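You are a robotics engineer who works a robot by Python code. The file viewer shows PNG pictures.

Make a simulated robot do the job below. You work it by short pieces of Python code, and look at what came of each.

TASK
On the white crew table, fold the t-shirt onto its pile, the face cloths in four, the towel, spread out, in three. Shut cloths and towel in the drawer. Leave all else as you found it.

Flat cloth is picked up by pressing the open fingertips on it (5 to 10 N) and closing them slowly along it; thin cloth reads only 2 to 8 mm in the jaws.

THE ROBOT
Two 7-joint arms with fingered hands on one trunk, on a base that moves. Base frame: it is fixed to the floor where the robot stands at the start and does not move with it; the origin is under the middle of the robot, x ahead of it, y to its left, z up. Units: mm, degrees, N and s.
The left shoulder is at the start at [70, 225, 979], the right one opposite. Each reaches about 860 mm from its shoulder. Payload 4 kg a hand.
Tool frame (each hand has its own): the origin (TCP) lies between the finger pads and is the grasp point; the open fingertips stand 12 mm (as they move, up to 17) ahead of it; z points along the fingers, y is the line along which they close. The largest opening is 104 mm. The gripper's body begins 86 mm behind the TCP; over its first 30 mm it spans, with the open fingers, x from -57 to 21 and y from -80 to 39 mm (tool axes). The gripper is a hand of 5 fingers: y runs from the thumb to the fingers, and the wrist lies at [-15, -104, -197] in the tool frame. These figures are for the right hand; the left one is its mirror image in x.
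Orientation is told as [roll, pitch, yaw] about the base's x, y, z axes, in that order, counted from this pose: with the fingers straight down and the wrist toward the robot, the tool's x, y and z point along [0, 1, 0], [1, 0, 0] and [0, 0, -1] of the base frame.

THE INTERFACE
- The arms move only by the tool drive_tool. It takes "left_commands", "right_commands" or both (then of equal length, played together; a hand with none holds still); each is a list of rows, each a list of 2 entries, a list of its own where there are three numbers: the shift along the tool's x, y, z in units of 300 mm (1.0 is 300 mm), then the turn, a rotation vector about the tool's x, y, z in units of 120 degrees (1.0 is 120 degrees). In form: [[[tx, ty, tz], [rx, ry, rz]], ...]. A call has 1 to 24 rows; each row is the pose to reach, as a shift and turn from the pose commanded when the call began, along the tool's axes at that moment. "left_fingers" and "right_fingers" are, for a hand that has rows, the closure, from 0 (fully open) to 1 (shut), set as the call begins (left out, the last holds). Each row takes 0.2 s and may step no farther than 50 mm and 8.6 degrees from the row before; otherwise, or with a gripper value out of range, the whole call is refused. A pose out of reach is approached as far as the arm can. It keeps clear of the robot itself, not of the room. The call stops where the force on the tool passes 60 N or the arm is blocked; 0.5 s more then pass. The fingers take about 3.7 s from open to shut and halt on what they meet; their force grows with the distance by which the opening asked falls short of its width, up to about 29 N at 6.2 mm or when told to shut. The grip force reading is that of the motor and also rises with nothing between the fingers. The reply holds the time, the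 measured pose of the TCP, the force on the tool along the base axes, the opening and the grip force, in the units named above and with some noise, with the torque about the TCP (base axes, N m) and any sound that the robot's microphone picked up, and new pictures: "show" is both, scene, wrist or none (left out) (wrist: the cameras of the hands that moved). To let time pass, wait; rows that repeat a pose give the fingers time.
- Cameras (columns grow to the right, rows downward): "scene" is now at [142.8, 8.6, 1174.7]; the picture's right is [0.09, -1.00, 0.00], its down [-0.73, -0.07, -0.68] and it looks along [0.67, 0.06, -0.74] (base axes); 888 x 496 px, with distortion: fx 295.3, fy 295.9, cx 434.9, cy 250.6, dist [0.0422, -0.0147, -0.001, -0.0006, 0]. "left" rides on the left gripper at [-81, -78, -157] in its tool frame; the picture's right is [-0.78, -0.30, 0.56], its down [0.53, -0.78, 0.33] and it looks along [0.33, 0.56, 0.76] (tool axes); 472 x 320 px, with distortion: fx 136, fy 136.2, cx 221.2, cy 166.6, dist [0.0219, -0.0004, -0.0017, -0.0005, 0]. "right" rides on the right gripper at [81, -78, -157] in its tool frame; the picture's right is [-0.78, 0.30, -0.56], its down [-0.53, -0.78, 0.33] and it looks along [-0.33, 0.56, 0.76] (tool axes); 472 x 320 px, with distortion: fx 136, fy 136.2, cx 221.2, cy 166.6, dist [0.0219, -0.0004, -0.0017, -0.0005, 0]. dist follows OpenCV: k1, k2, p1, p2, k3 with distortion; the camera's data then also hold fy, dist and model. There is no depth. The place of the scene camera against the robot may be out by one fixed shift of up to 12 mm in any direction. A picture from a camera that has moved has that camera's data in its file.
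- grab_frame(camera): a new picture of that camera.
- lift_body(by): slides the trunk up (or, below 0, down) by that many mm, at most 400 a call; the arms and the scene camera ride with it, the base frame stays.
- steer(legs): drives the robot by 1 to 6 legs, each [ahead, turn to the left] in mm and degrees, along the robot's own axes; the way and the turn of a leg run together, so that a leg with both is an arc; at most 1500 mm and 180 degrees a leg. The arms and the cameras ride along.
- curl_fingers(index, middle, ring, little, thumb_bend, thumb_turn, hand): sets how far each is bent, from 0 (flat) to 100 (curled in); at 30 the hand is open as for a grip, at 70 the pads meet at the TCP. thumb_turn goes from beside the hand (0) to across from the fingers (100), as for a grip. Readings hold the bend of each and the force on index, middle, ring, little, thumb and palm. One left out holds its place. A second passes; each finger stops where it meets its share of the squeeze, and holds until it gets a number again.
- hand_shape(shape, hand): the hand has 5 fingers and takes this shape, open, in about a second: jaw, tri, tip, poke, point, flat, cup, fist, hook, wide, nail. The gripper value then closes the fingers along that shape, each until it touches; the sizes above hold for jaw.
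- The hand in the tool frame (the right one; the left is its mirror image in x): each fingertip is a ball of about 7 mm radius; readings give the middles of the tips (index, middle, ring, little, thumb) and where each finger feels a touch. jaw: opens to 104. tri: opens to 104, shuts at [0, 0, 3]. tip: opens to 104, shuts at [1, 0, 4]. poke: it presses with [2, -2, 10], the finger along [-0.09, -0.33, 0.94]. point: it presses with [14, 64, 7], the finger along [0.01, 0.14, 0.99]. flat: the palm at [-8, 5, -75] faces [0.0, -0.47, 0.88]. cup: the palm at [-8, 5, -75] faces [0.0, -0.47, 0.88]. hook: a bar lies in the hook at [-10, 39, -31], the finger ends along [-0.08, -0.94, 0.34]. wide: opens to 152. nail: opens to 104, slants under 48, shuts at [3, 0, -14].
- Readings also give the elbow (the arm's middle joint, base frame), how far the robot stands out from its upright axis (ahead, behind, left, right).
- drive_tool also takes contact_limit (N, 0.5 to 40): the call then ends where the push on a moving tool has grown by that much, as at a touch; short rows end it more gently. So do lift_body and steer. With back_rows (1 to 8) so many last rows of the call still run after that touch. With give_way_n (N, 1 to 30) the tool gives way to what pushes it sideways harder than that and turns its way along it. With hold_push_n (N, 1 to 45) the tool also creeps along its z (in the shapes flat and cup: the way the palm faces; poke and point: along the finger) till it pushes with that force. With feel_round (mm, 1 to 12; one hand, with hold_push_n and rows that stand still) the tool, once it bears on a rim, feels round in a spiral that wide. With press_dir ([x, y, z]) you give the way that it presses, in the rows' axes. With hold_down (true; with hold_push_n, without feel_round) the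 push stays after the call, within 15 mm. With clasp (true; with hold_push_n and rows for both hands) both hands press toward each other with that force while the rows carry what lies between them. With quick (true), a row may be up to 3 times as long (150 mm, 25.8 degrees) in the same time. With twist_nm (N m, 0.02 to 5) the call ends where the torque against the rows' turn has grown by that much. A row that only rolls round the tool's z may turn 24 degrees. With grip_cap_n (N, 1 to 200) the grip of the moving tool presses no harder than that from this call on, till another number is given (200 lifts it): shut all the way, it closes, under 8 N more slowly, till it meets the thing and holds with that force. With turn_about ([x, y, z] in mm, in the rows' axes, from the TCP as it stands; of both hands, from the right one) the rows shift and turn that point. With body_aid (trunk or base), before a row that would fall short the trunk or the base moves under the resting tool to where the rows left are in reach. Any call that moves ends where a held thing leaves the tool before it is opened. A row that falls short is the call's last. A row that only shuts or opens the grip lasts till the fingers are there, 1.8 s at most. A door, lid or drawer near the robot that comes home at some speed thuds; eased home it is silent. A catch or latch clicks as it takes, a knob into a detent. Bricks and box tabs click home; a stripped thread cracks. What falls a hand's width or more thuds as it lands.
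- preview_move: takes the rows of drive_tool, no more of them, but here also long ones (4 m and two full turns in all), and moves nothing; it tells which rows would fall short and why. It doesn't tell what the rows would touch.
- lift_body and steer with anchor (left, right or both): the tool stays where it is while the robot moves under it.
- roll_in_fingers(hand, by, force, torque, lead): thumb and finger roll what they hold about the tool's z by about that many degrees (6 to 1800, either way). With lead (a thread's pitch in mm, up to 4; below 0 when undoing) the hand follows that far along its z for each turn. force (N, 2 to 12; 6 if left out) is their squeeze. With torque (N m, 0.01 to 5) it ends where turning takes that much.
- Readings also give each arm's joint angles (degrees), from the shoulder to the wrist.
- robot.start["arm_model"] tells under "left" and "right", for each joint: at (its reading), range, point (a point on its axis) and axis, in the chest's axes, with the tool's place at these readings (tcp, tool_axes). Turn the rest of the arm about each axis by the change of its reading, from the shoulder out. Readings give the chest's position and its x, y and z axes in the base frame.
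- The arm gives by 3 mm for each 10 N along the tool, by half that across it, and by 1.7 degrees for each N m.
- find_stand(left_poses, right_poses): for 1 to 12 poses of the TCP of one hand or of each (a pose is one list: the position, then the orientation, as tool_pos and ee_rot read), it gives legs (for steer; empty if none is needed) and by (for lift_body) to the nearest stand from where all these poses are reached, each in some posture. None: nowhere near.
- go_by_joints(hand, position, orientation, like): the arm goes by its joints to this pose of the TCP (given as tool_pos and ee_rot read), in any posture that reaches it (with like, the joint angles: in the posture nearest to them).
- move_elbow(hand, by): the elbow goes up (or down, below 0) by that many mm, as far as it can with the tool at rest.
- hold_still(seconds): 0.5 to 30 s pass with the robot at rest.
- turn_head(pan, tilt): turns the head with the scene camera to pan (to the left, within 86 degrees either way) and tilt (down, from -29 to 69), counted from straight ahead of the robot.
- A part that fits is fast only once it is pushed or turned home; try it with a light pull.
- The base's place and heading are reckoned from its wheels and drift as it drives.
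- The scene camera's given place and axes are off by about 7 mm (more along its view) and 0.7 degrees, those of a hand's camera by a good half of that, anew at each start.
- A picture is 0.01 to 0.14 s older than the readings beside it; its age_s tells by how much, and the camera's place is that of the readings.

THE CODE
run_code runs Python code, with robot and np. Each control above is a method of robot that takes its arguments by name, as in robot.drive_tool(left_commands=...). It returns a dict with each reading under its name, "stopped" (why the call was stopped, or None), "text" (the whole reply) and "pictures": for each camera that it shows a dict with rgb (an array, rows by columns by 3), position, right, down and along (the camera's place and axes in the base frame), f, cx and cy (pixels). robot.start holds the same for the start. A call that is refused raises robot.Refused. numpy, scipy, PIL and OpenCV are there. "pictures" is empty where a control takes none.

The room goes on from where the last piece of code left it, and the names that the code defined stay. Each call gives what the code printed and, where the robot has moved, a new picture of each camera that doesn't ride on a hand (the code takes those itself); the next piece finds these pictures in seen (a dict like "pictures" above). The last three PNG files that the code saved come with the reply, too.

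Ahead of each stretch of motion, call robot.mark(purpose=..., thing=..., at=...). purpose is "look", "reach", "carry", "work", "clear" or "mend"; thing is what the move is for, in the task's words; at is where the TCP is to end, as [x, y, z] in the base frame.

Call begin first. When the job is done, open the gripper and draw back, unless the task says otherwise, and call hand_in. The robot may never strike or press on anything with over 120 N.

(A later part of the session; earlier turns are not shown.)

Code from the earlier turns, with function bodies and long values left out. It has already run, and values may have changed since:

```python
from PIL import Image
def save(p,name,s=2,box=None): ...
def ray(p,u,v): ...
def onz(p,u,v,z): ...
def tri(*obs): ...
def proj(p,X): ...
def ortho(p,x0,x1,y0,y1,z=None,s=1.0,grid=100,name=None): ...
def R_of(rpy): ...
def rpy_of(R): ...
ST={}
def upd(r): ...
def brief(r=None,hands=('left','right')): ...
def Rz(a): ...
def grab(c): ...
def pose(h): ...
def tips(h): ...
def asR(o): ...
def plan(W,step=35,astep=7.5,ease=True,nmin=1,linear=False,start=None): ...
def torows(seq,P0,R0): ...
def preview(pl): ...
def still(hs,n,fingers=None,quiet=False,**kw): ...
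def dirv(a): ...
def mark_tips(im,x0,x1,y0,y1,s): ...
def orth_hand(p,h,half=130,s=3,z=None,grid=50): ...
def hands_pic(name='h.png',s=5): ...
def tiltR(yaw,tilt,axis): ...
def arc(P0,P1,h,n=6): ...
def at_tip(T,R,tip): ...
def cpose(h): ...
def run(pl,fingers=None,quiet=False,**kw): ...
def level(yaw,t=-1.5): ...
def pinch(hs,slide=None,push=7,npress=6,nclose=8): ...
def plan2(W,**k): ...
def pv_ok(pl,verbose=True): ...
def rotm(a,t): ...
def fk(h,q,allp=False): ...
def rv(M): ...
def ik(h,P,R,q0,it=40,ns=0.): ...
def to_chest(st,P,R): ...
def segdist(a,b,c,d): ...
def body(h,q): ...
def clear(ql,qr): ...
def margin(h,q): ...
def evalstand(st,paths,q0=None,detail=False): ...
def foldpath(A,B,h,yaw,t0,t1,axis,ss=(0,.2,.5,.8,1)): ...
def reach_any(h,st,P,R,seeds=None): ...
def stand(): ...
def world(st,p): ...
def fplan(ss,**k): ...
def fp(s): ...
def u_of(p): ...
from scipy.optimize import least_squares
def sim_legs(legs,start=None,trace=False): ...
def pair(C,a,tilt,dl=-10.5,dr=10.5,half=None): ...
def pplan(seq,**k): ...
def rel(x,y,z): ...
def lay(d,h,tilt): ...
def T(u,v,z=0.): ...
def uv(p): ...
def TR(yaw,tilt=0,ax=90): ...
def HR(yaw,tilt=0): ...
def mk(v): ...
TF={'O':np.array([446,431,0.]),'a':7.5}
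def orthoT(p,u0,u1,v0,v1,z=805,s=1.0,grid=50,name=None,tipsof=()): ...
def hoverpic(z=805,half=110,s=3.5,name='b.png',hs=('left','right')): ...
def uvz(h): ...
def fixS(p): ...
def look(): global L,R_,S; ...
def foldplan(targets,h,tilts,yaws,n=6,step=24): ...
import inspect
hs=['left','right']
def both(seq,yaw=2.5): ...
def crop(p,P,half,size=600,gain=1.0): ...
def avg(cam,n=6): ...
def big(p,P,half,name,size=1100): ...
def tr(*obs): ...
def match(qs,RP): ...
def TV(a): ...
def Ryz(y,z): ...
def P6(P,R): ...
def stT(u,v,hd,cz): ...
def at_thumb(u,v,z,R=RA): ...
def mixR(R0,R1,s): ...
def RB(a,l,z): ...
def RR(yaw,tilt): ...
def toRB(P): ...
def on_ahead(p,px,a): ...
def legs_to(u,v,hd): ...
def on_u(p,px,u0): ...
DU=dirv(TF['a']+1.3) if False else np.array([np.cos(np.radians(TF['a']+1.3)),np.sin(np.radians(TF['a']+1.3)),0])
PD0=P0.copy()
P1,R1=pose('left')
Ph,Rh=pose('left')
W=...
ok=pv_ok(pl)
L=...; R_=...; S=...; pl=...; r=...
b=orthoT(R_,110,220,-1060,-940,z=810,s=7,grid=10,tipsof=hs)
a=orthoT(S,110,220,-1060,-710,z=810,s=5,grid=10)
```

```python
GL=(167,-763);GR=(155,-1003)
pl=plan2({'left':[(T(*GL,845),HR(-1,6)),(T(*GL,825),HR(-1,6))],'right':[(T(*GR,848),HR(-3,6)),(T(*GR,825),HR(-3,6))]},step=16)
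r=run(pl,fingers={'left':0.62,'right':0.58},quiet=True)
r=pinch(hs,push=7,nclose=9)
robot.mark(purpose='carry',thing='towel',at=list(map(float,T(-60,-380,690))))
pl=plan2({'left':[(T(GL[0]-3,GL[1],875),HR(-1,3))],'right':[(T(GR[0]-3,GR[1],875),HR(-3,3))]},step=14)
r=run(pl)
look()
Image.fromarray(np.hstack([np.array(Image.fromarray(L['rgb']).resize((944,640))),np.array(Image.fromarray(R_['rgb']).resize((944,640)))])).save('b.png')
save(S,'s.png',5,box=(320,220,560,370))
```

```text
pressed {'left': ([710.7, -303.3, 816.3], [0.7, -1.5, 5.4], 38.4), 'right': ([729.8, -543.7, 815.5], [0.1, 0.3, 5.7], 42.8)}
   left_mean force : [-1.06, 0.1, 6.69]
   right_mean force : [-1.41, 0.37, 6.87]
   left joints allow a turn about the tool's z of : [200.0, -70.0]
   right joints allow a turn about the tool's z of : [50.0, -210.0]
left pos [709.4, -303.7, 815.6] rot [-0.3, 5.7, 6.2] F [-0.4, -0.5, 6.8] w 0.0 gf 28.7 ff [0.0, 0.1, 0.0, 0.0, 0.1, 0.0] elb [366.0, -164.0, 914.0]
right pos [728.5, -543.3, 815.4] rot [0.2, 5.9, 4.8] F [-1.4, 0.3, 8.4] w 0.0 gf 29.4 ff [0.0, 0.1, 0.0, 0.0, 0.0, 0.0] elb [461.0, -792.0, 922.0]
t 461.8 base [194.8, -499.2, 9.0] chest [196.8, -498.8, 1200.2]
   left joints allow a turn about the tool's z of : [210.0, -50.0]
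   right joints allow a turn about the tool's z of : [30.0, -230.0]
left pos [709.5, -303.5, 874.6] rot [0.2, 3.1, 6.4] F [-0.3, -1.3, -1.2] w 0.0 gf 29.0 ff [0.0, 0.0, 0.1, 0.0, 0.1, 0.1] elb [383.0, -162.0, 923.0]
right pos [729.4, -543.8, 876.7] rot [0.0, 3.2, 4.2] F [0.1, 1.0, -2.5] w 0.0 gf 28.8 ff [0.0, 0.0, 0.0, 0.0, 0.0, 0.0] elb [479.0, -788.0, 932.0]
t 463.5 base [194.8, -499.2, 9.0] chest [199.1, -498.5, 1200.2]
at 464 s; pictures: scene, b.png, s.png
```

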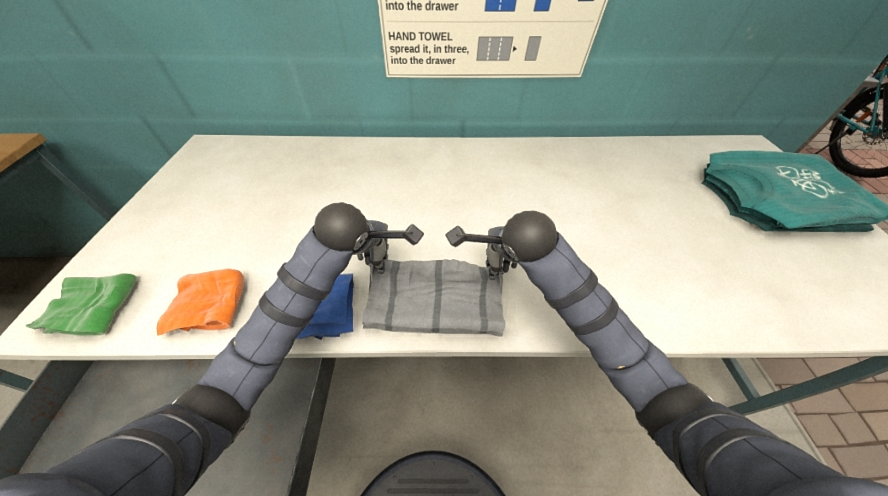

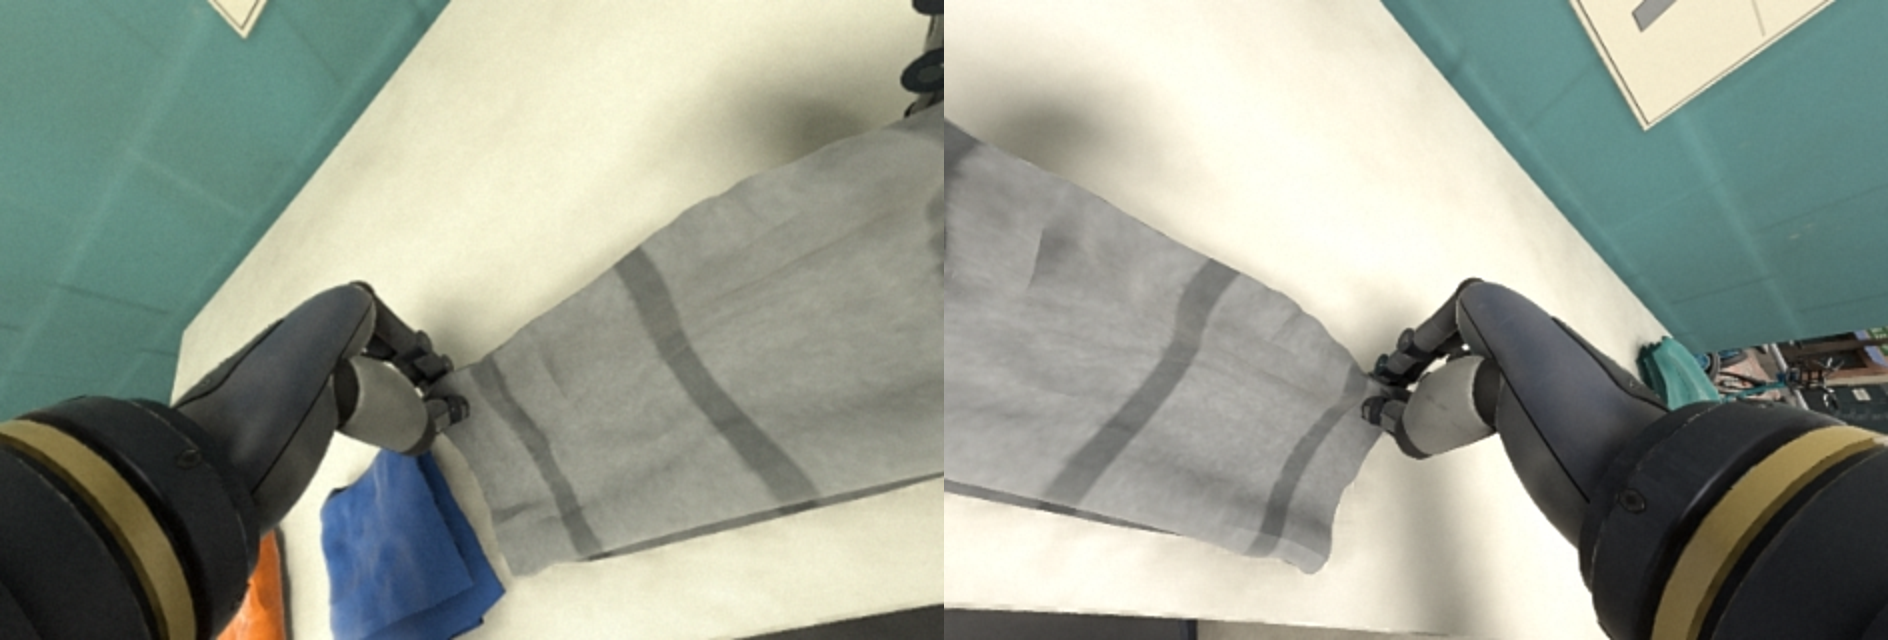

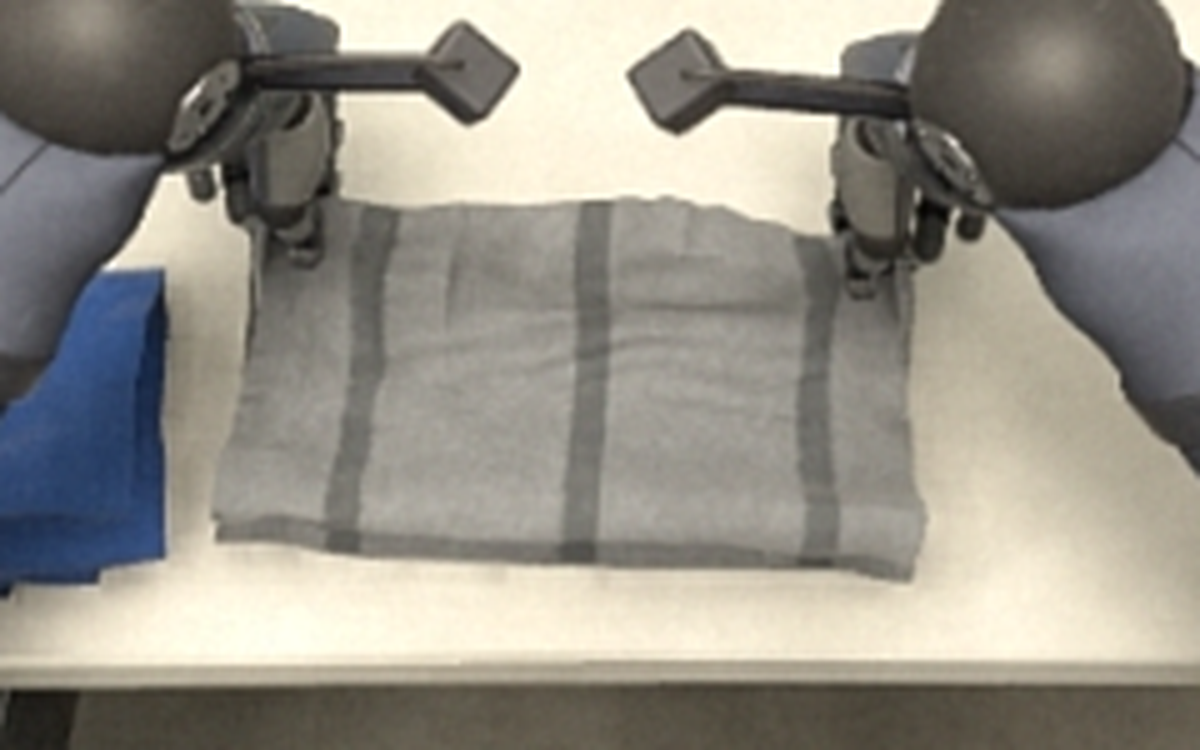

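```python
pl=plan2({'left':[(T(135,-763,950),HR(-1,0)),(T(118,-763,1015),HR(-1,0))],'right':[(T(128,-1003,950),HR(-1,0)),(T(122,-1003,1015),HR(-1,0))]},step=20)
ok=pv_ok(pl)
if ok: r=run(pl)
look()
save(S,'s.png',4,box=(300,190,600,380))
goal=T(-495,-440,0); gh=TF['a']+1.3
def mk(p): return [[p[0],p[1]],[p[2],0],[p[3],p[4]],[p[5],0]]
def clearance(lg):
    m=1e9
    for x,y,h in sim_legs(lg,trace=True):
        h=np.radians(h)
        for a,l in [(10,85),(10,-85),(-180,85),(-180,-85),(-85,85),(-85,-85)]:
            u_,v_=uv(np.array([x+a*np.cos(h)-l*np.sin(h),y+a*np.sin(h)+l*np.cos(h),0]))
            for (u0,u1,v0,v1) in [(-362,0,-668,-55),(-405,0,-430,-296)]:
                m=min(m,np.hypot(max(u0-u_,0,u_-u1),max(v0-v_,0,v_-v1)))
    return m
def res(p):
    e=sim_legs(mk(p)); return [e[0]-goal[0],e[1]-goal[1],(e[2]-gh)*10,(p[0]+230)*.02,(p[1]+75)*.2,(p[3]+40)*.02]
s=least_squares(res,[-230,-75,-300,-40,75,200]); lg=[[round(float(a),1),round(float(b),1)] for a,b in mk(s.x)]
tr_=sim_legs(lg,trace=True); print(lg,clearance(lg),min(uv(np.array([x,y,0]))[0] for x,y,h in tr_))
```

```text
left joints allow a turn about the tool's z of : [230.0, -100.0]
   right joints allow a turn about the tool's z of : [120.0, -240.0]
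left pos [663.0, -310.7, 1014.5] rot [0.2, 0.2, 6.7] F [0.2, -1.6, -0.6] w 0.0 gf 29.2 ff [0.0, 0.0, 0.1, 0.1, 0.0, 0.1] elb [448.0, -106.0, 1004.0]
right pos [697.0, -546.6, 1013.9] rot [-0.4, 0.0, 6.4] F [-0.9, -0.2, -1.9] w 0.0 gf 29.0 ff [0.1, 0.0, 0.1, 0.0, 0.0, 0.0] elb [559.0, -814.0, 1020.0]
t 466.5 base [194.8, -499.2, 9.0] chest [199.2, -498.6, 1199.9]
[[-230.0, -75.0], [-310.8, 0.0], [-40.0, 74.8], [166.9, 0.0]] 81.96510531066468 -661.8911495461635
at 468 s; pictures: scene, s.png
```

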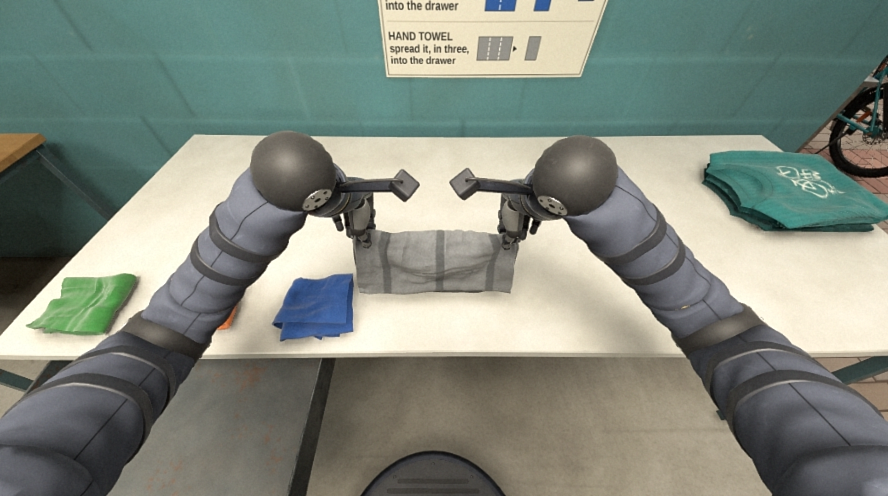

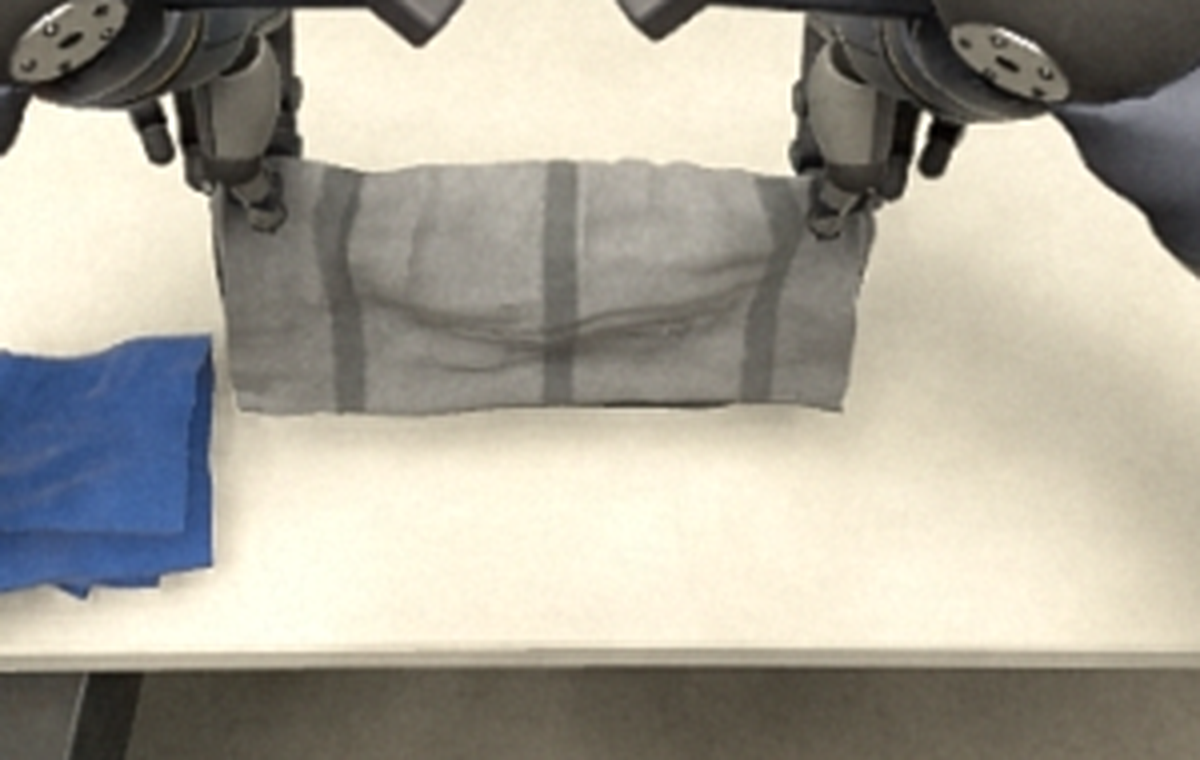

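```python
lg[3][0]-=10
r=upd(robot.steer(legs=lg)); brief(r,hs)
S=avg('scene',3);L=avg('left',3);R_=avg('right',3)
print(uv(np.array(ST['chest position'])))
a=orthoT(S,-480,250,-760,40,z=803,s=1.15,grid=50)
b=orthoT(S,-480,250,-760,40,z=668,s=1.15,grid=50)
Image.fromarray(np.hstack([a,b])).save('b.png')
```

```text
left pos [461.1, 132.4, 1015.0] rot [0.2, 0.0, 7.8] F [-1.9, -0.6, -0.9] w 0.0 gf 29.1 ff [0.1, 0.1, 0.0, 0.0, 0.0, 0.0] elb [243.0, 333.0, 1004.0]
right pos [499.6, -102.9, 1014.5] rot [-0.4, 0.0, 7.4] F [-1.2, 0.7, -1.2] w 0.0 gf 29.2 ff [0.0, 0.0, 0.0, 0.0, 0.1, 0.1] elb [366.9, -372.0, 1019.0]
t 478.1 base [1.8, -65.7, 9.4] chest [0.8, -63.7, 1200.0]
[-505.96255957 -432.35751215]
at 481 s; pictures: scene, b.png
```

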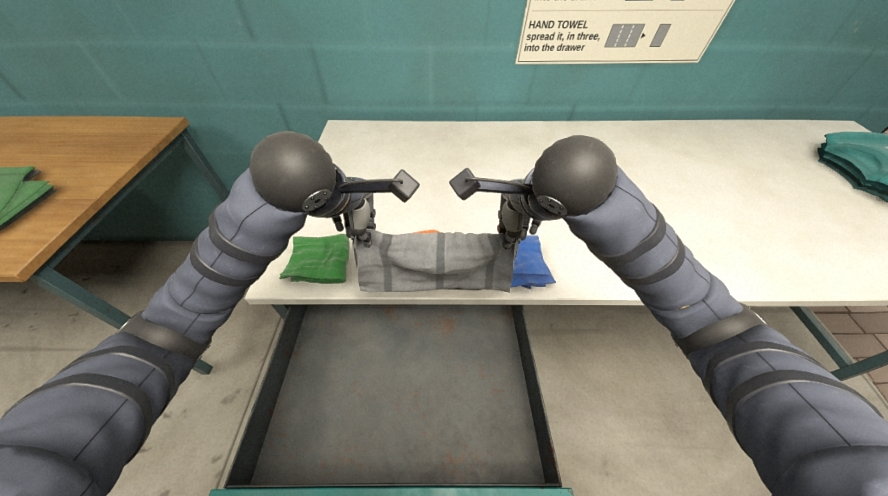

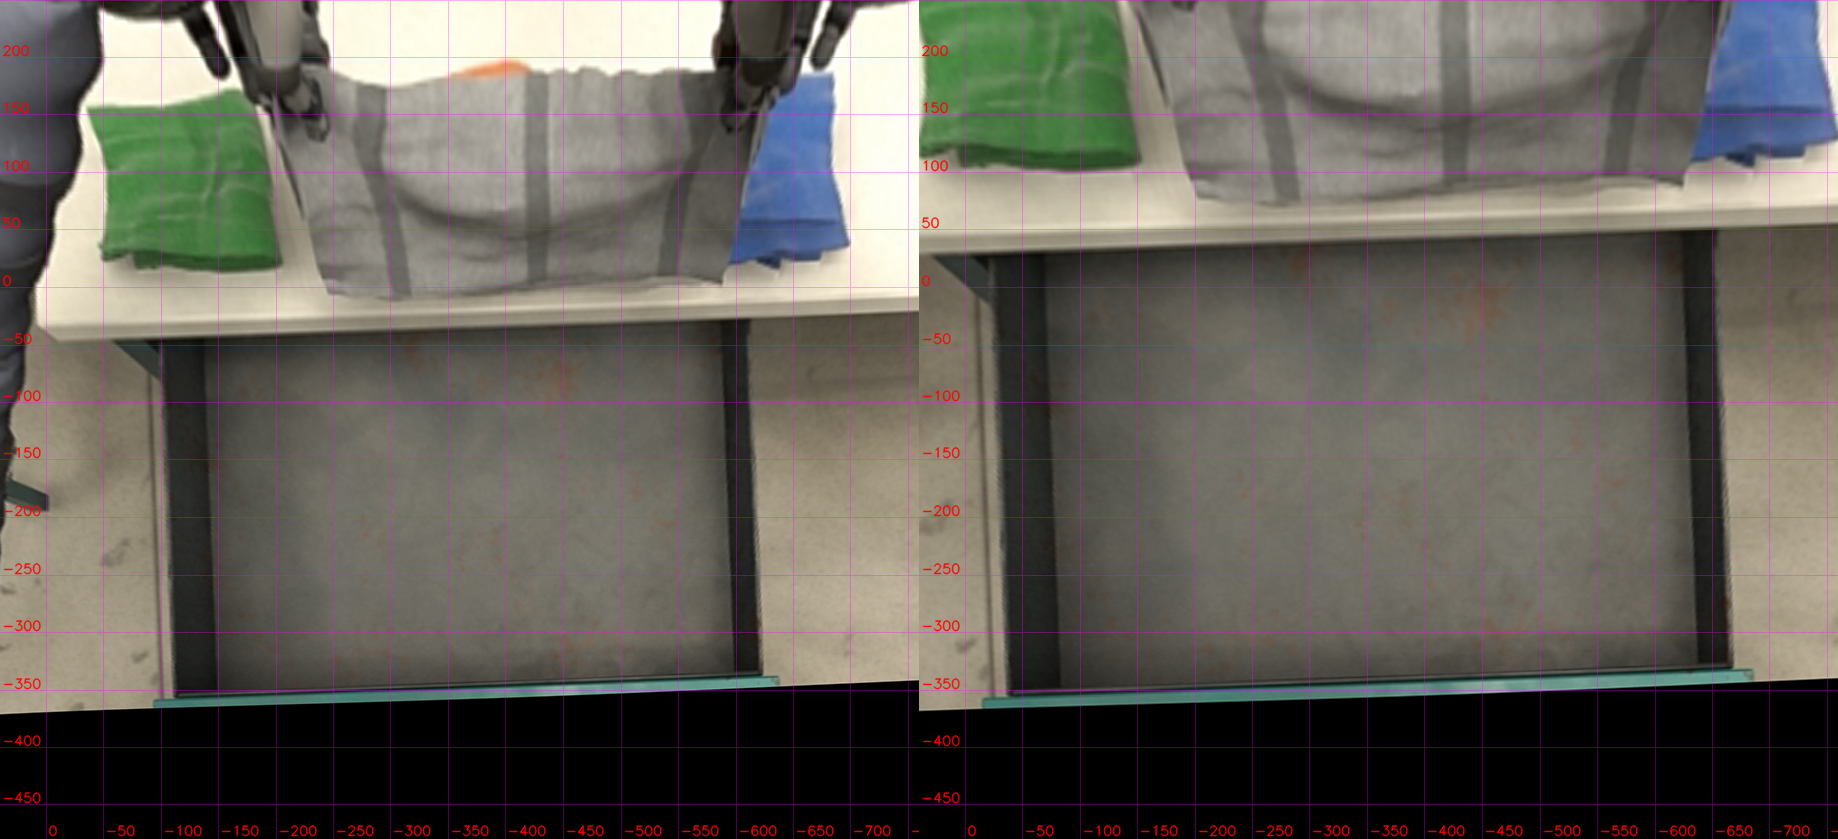

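```python
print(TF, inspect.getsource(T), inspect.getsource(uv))
O=T(-33,8,0); TF['a']=9.4; TF['O']=np.array([O[0],O[1],0.])
UU=np.array([np.cos(np.radians(TF['a'])),np.sin(np.radians(TF['a'])),0]); VV=np.array([-UU[1],UU[0],0])
print(uv(np.array(ST['chest position'])),uvz('left'),uvz('right'),S['position'])
b=orthoT(S,-380,60,-700,-20,z=670,s=1.3,grid=50)
a=orthoT(S,-380,60,-700,-20,z=760,s=1.3,grid=50)
Image.fromarray(np.clip(np.hstack([a,b])*1.4,0,255).astype(np.uint8)).save('b.png')
Image.fromarray(np.hstack([np.array(Image.fromarray(L['rgb']).resize((944,640))),np.array(Image.fromarray(R_['rgb']).resize((944,640)))])).save('h.png')
```

```text
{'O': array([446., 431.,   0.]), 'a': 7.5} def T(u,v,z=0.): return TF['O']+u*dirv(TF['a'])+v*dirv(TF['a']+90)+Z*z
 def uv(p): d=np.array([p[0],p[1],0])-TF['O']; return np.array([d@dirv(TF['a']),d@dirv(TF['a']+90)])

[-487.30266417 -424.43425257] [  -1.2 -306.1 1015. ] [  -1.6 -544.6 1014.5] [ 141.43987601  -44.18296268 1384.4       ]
at 481 s; pictures: b.png, h.png
```

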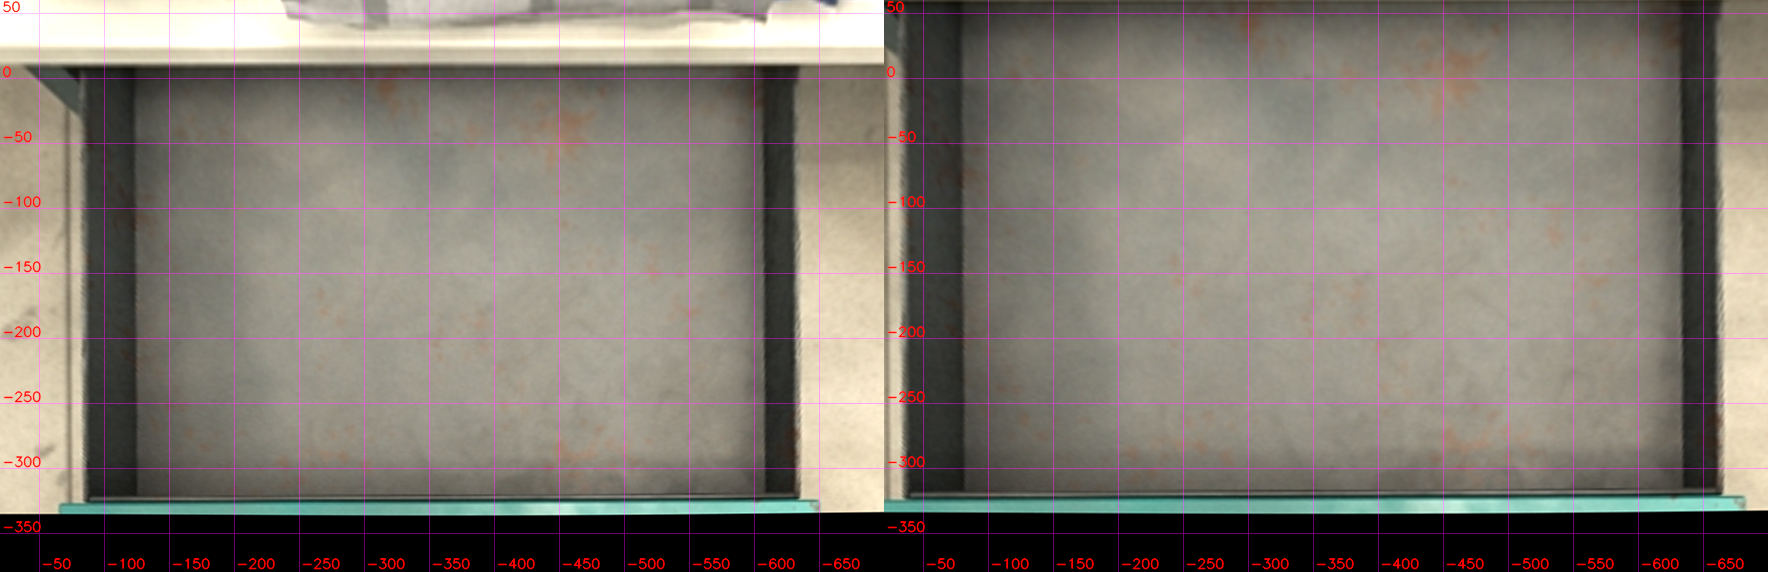

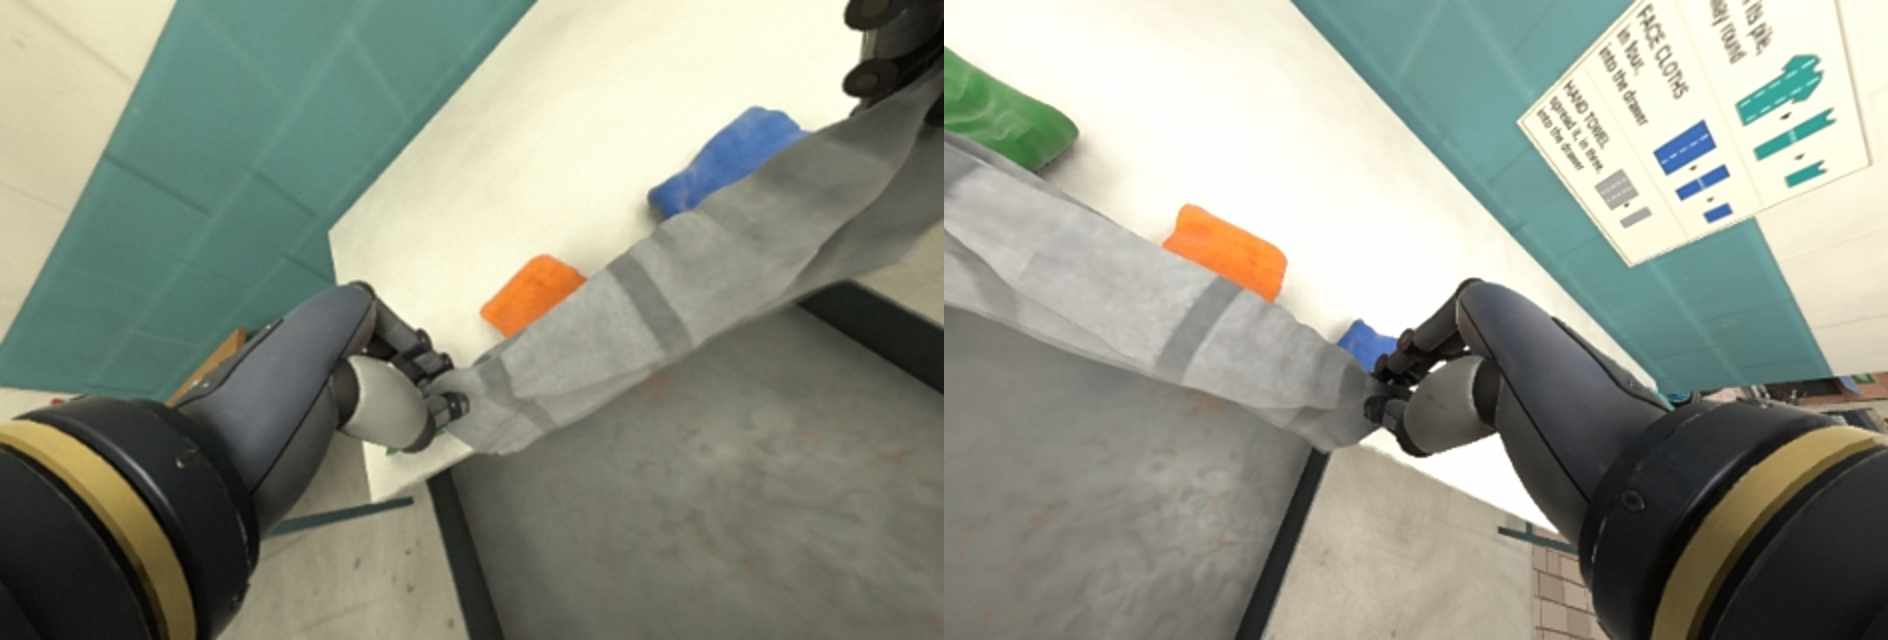

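```python
for z in (660,668,676):
    sl=np.array(proj(S,T(-100,-81,670))).ravel()[:2]; sr=np.array(proj(S,T(-100,-633,670))).ravel()[:2]
    print(z,'left S',uv(onz(S,*sl,z)).round(),'L',uv(onz(L,(455+25)/2,(480+79)/2,z)).round(),' right S',uv(onz(S,*sr,z)).round(),'R',uv(onz(R_,(1276.5-944)/2,545/2,z)).round())
ims=[np.hstack([orthoT(p,-200,50,-660,-60,z=z,s=1.0,grid=100) for p in (S,L,R_)]) for z in (662,676)]
Image.fromarray(np.clip(np.vstack(ims)*1.4,0,255).astype(np.uint8)).save('b.png')
ZF=668
vL,vR=-328,-567
seq=[(-110,985,4),(-200,900,10),(-255,850,14),(-262,ZF+152,14),(-215,ZF+128,12),(-160,ZF+90,8),(-105,ZF+52,3),(-62,ZF+32,-4)]
W={'left':[(T(u_,vL,z),HR(0,t)) for u_,z,t in seq],'right':[(T(u_,vR,z),HR(0,t)) for u_,z,t in seq]}
pl=plan2(W,step=24,astep=7); print(len(pl['left']),pv_ok(pl))
```

```text
660 left S [-97. -76.] L [-127.  -75.]  right S [ -97. -636.] R [-148. -641.]
668 left S [-99. -80.] L [-127.  -80.]  right S [ -99. -634.] R [-147. -638.]
676 left S [-102.  -84.] L [-126.  -85.]  right S [-102. -631.] R [-146. -635.]
PREVIEW: left hand would fall short: row 7, 8, 9, 10, 11, 12, 13, 14, 15, 16 (row 7: joint 4, 6 at its end (1 is at the shoulder); short by 39.0 mm and 2.0 degrees; another posture of the arm reaches the last pose; with body_aid the robot looks for a place from which the rows are in reach) | right hand would fall short: row 5, 6, 7, 8, 9, 10, 11, 12, 13, 14, 15, 16, 17, 18 (row 5: joint 4, 6 at its end (1 is at the shoulder); short by 5.0 mm and 0.0 degrees; another posture of the arm reaches the last pose; with body_aid the robot looks for a place from which the rows are in reach)
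26 False
at 482 s; pictures: scene, b.png
```

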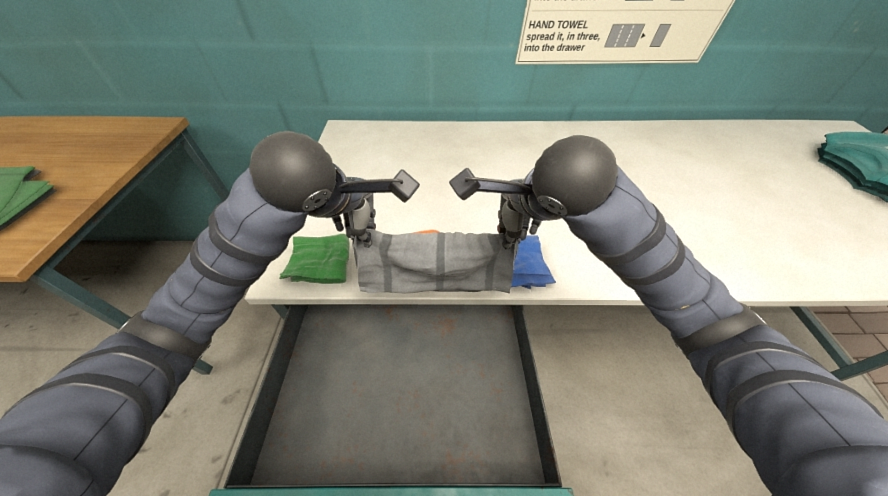

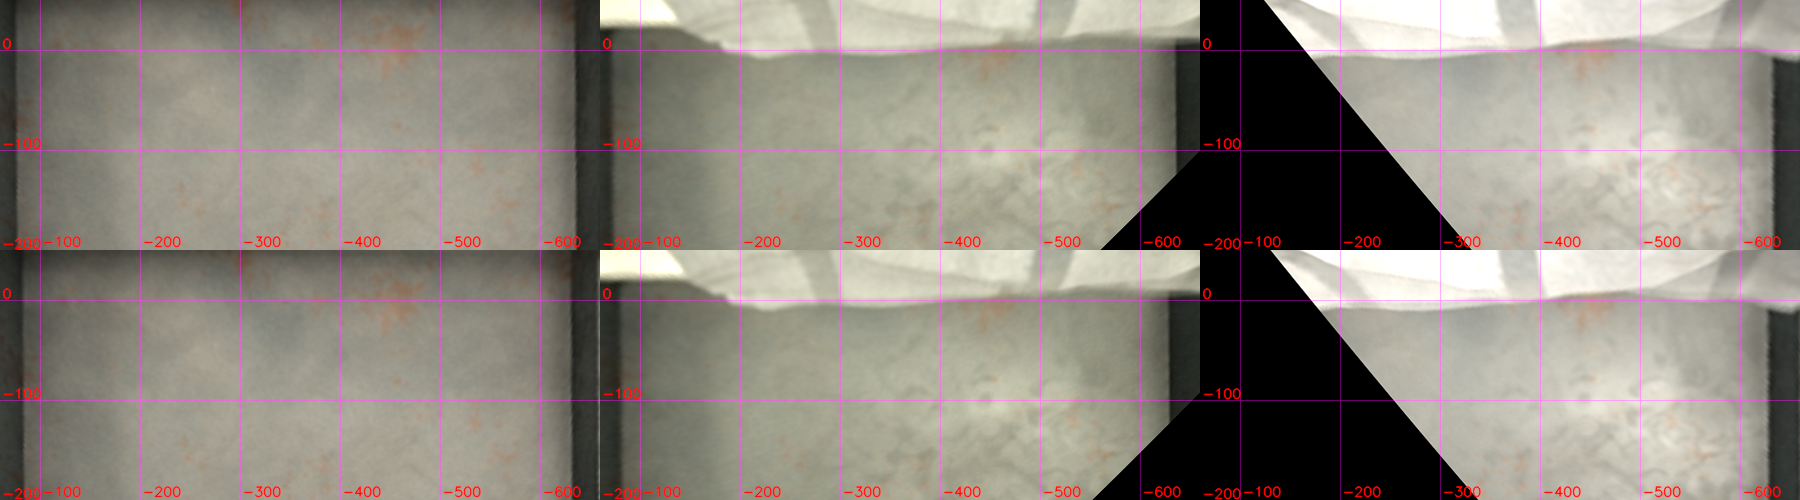

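```python
st0=stand()
q0={h:ST[h+'_joint angles'] for h in hs}
pl=plan2(W,step=45,astep=8)
for cz in (1250,1290,1330,1370):
    st=(st0[0],st0[1],st0[2],cz)
    e=evalstand(st,pl,q0,detail=True)
    picks=[reach_any('left',st,T(110,-195,815),HR(-78,5)) is not None,reach_any('left',st,T(110,-450,815),HR(-78,5)) is not None,reach_any('right',st,T(110,-575,815),HR(76,5)) is not None]
    lays=[reach_any('left',st,T(-250,v_,815),HR(-90,8)) is not None for v_ in (-130,-250,-350,-450)]+[reach_any('right',st,T(-250,v_,815),HR(90,8)) is not None for v_ in (-350,-450,-580)]
    print(cz,e[:2],picks,lays)
```

```text
1250 (None, ('left', 3, 5)) [True, True, True] [True, True, True, True, True, True, True]
1290 (None, ('right', 3, 7)) [True, True, True] [True, True, True, True, True, True, True]
1330 (4, 18) [True, True, True] [True, True, True, True, True, True, True]
1370 (10, 17) [True, False, True] [True, True, True, True, True, True, True]
at 482 s; pictures: none, as the robot has not moved
```

```python
r=upd(robot.lift_body(by=120,anchor='both')); brief(r,hs)
ZF=670
seq=[(-85,975,4),(-170,885,10),(-240,842,14),(-252,ZF+152,14),(-210,ZF+128,12),(-157,ZF+90,8),(-103,ZF+54,3),(-58,ZF+36,-4)]
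W={'left':[(T(u_,vL,z),HR(0,t)) for u_,z,t in seq],'right':[(T(u_,vR,z),HR(0,t)) for u_,z,t in seq]}
pl=plan2(W,step=22,astep=7); ok=pv_ok(pl); print(len(pl['left']),ok)
if ok:
    robot.mark(purpose='carry',thing='towel',at=list(map(float,T(-58,vL,ZF+25))))
    r=run(plan2({h:W[h][:4] for h in W},step=26,astep=7))
    look()
    Image.fromarray(np.hstack([np.array(Image.fromarray(L['rgb']).resize((944,640))),np.array(Image.fromarray(R_['rgb']).resize((944,640)))])).save('h.png')
```

```text
left pos [461.6, 131.9, 1014.3] rot [0.2, 0.1, 7.7] F [-0.1, -1.6, -0.7] w 0.0 gf 28.7 ff [0.1, 0.0, 0.0, 0.0, 0.0, 0.0] elb [175.0, 348.0, 1080.0]
right pos [500.6, -103.2, 1013.3] rot [-0.4, 0.0, 7.4] F [-1.1, -0.4, -0.8] w 0.0 gf 29.4 ff [0.1, 0.0, 0.0, 0.1, 0.0, 0.0] elb [313.0, -406.0, 1097.0]
t 484.1 base [1.8, -65.7, 9.4] chest [1.7, -63.9, 1319.9]
27 True
   left joints allow a turn about the tool's z of : [300.0, -70.0]
   right joints allow a turn about the tool's z of : [80.0, -300.0]
left pos [217.0, 69.5, 822.3] rot [0.0, 13.8, 9.4] F [-0.3, -0.8, 0.3] w 0.0 gf 29.2 ff [0.1, 0.0, 0.0, 0.0, 0.0, 0.1] elb [10.0, 347.0, 1042.0]
right pos [256.4, -166.5, 823.5] rot [-0.1, 14.1, 9.4] F [0.0, 1.8, -1.7] w 0.0 gf 28.8 ff [0.0, 0.1, 0.0, 0.0, 0.1, 0.0] elb [155.0, -494.0, 1076.9]
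t 488.1 base [1.8, -65.7, 9.4] chest [1.7, -63.9, 1319.9]
at 489 s; pictures: scene, h.png
```

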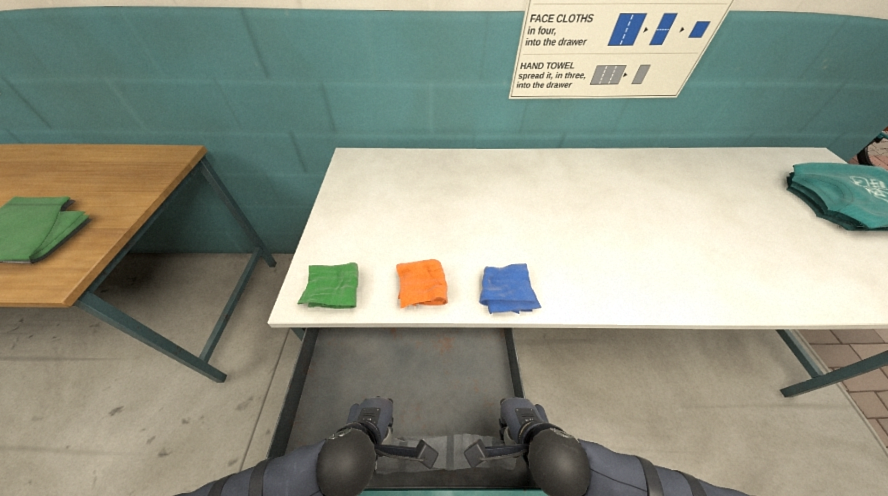

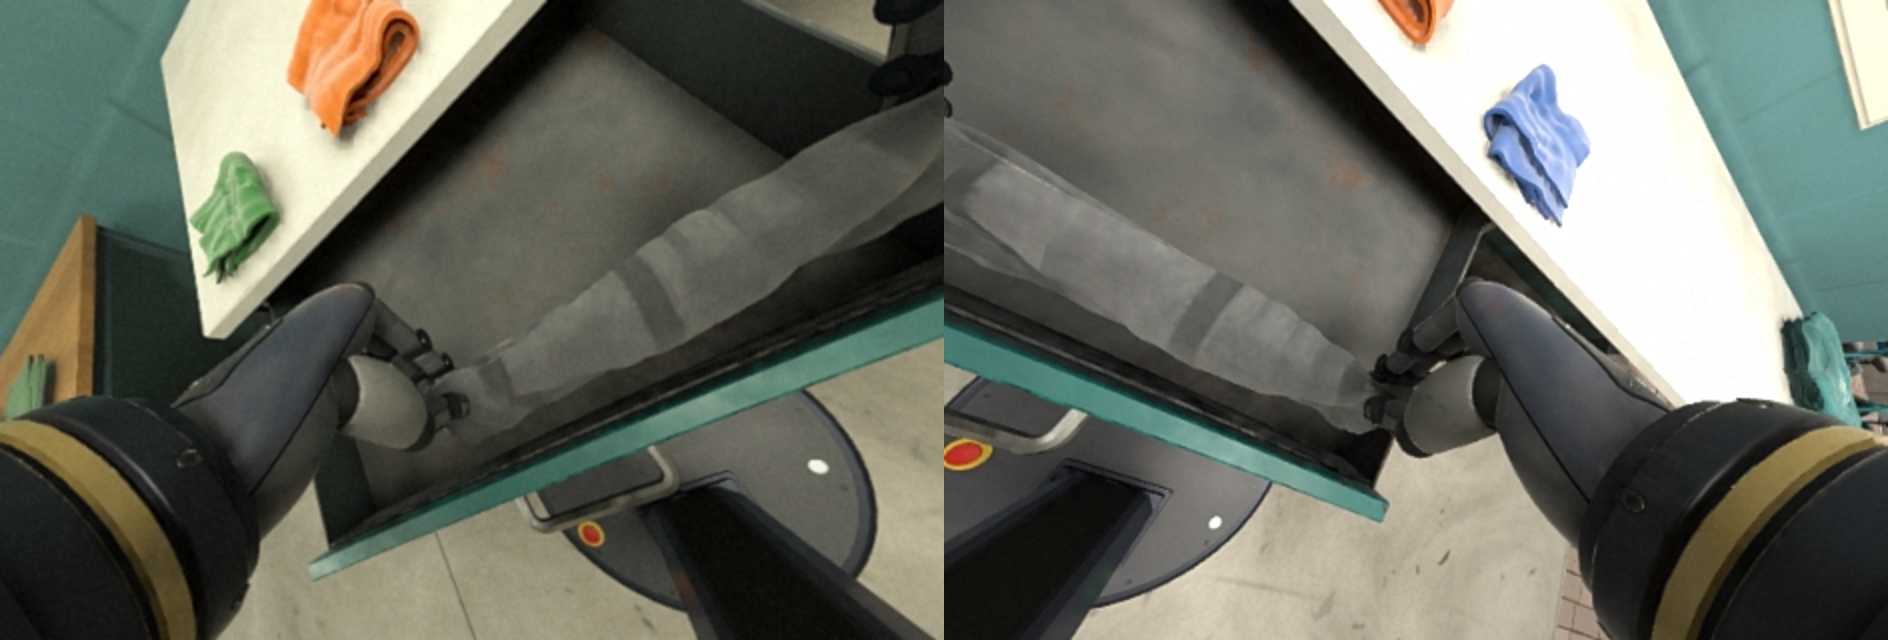

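```python
for z in (662,670,678): print(z,uv(onz(L,690/2,92/2,z)).round(),uv(onz(R_,(1435-944)/2,265/2,z)).round())
vL,vR=-322,-561
seq=[(-208,ZF+128,12),(-155,ZF+90,8),(-101,ZF+54,3),(-56,ZF+36,-5)]
W={'left':[(T(u_,vL,z),HR(0,t)) for u_,z,t in seq],'right':[(T(u_,vR,z),HR(0,t)) for u_,z,t in seq]}
pl=plan2(W,step=19,astep=7); ok=pv_ok(pl)
if ok:
    r=run(pl)
    look()
    orthoT(S,-340,30,-660,-60,z=678,s=2,grid=50,name='s.png')
    Image.fromarray(np.hstack([np.array(Image.fromarray(L['rgb']).resize((944,640))),np.array(Image.fromarray(R_['rgb']).resize((944,640)))])).save('h.png')
```

```text
662 [ -93. -638.] [  -9. -637.]
670 [ -97. -633.] [ -16. -633.]
678 [-102. -627.] [ -22. -630.]
   left joints allow a turn about the tool's z of : [340.0, -80.0]
   right joints allow a turn about the tool's z of : [100.0, -340.0]
left pos [410.1, 107.6, 705.2] rot [0.0, -4.9, 9.3] F [-0.2, 0.4, -2.4] w 0.0 gf 29.3 ff [0.0, 0.0, 0.0, 0.1, 0.0, 0.1] elb [82.0, 298.0, 1019.0]
right pos [449.3, -127.5, 706.3] rot [-0.1, -4.8, 9.5] F [-0.9, -0.5, -0.6] w 0.0 gf 29.4 ff [0.1, 0.0, 0.0, 0.0, 0.0, 0.0] elb [197.0, -406.0, 1030.0]
t 492.3 base [1.8, -65.7, 9.4] chest [1.8, -64.0, 1319.9]
at 492 s; pictures: scene, s.png, h.png
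```

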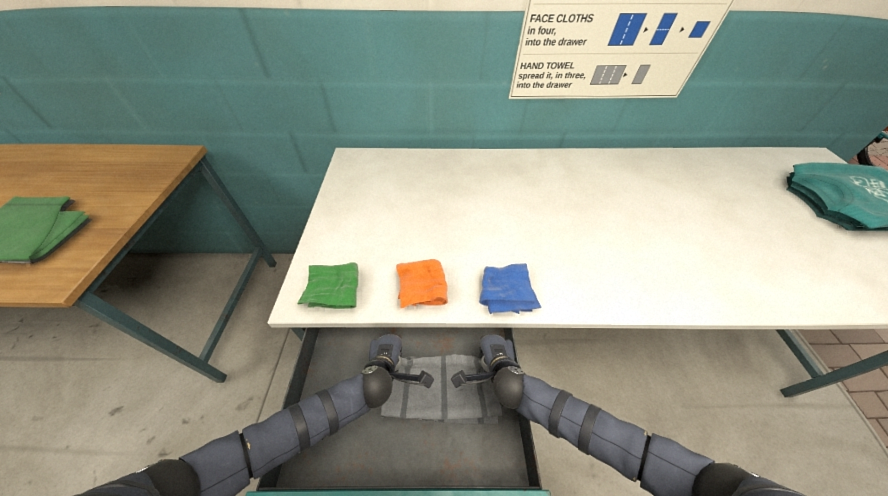

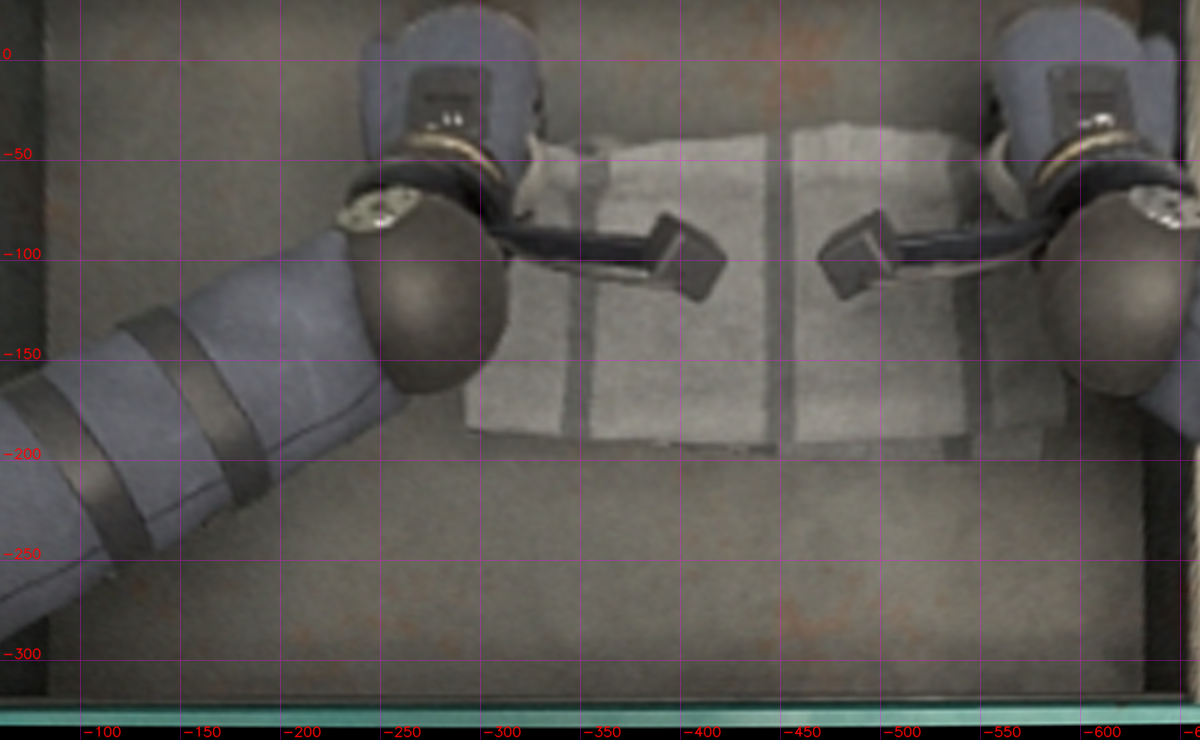

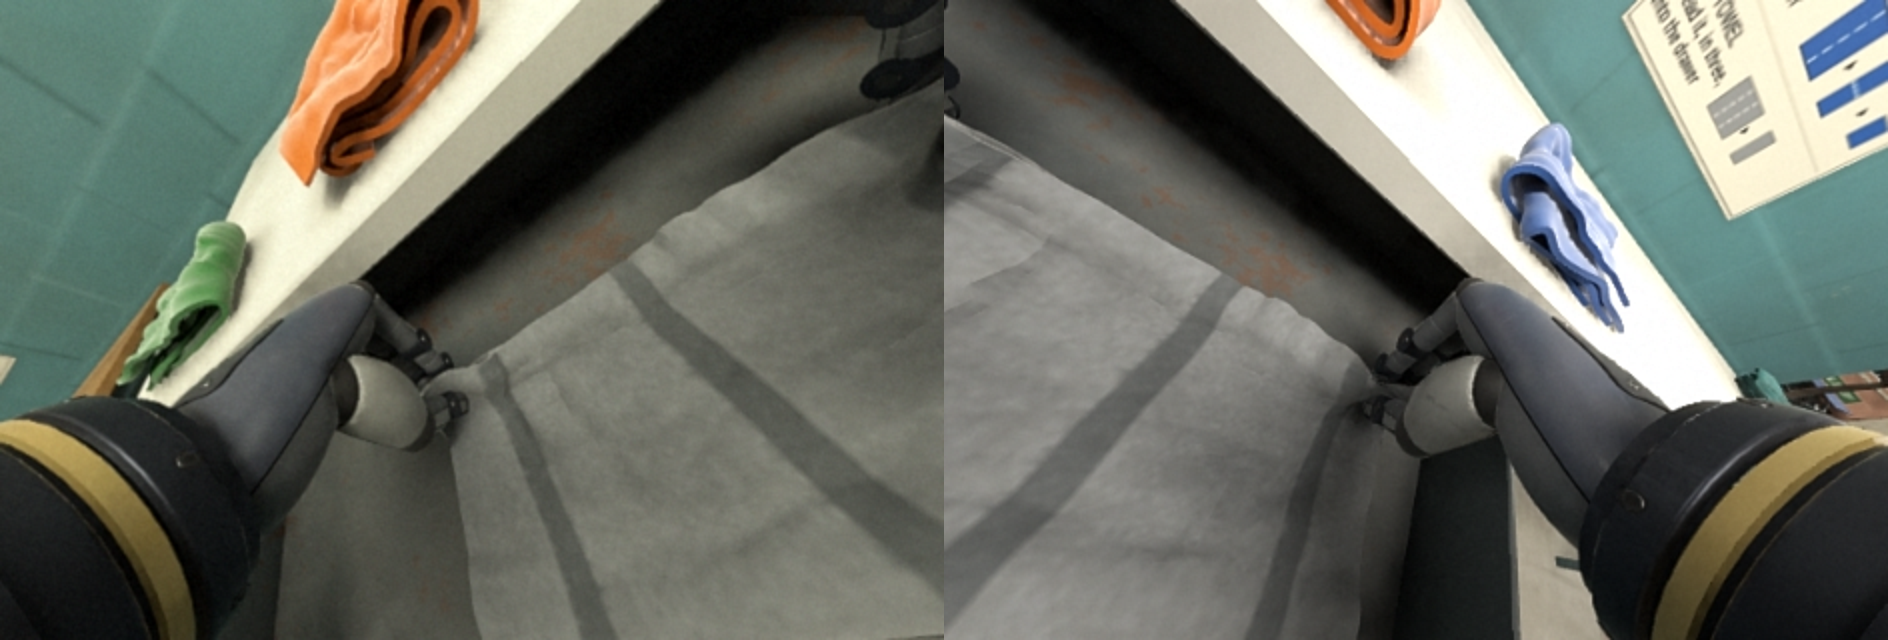

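```python
print(uvz('left'),uvz('right'),ST['clock'])
pl=plan2({'left':[(T(-31,vL,ZF+25),HR(0,-19))],'right':[(T(-31,vR,ZF+25),HR(0,-19))]},step=8,astep=4)
ok=pv_ok(pl)
if ok:
    r=run(pl)
    if not r.get('stopped'):
        robot.mark(purpose='clear',thing='towel',at=list(map(float,T(-90,vL,830))))
        r=still(hs,4,fingers={'left':0.66,'right':0.66})
        look()
        Image.fromarray(np.hstack([np.array(Image.fromarray(L['rgb']).resize((944,640))),np.array(Image.fromarray(R_['rgb']).resize((944,640)))])).save('h.png')
        a=orthoT(S,0,230,-740,-40,z=812,s=2.4,grid=25,name='s.png')
```

```text
[ -55.5 -322.3  705.2] [ -55.2 -560.6  706.3] 492.3
   left joints allow a turn about the tool's z of : [330.0, -70.0]
   right joints allow a turn about the tool's z of : [90.0, -320.0]
left pos [433.7, 112.6, 695.6] rot [0.0, -18.9, 9.4] F [-0.5, -1.3, 0.7] w 0.0 gf 28.7 ff [0.1, 0.0, 0.0, 0.0, 0.0, 0.1] elb [69.0, 274.0, 1009.0]
right pos [472.5, -123.9, 694.9] rot [0.3, -19.4, 9.1] F [-2.5, 0.1, 0.8] w 0.0 gf 29.4 ff [0.0, 0.0, 0.0, 0.0, 0.0, 0.1] elb [175.0, -386.0, 1016.0]
t 493.8 base [1.8, -65.7, 9.4] chest [1.6, -63.9, 1320.2]
   left_mean force : [-0.02, -0.91, 1.39]
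   right_mean force : [-1.36, 0.1, 0.43]
   left joints allow a turn about the tool's z of : [330.0, -70.0]
   right joints allow a turn about the tool's z of : [90.0, -320.0]
left pos [433.5, 112.4, 695.8] rot [0.0, -18.9, 9.5] F [-0.4, -0.4, 2.2] w 36.8 gf 0.0 ff [0.0, 0.0, 0.0, 0.0, 0.0, 0.1] elb [69.0, 274.0, 1009.0]
right pos [472.5, -123.9, 695.1] rot [0.2, -19.4, 9.2] F [-1.4, 0.6, 0.2] w 24.6 gf 2.7 ff [0.0, 0.0, 0.1, 0.0, 0.0, 0.0] elb [175.0, -386.0, 1016.0]
t 495.7 base [1.8, -65.7, 9.4] chest [1.3, -64.0, 1320.2]
at 496 s; pictures: scene, h.png, s.png
```

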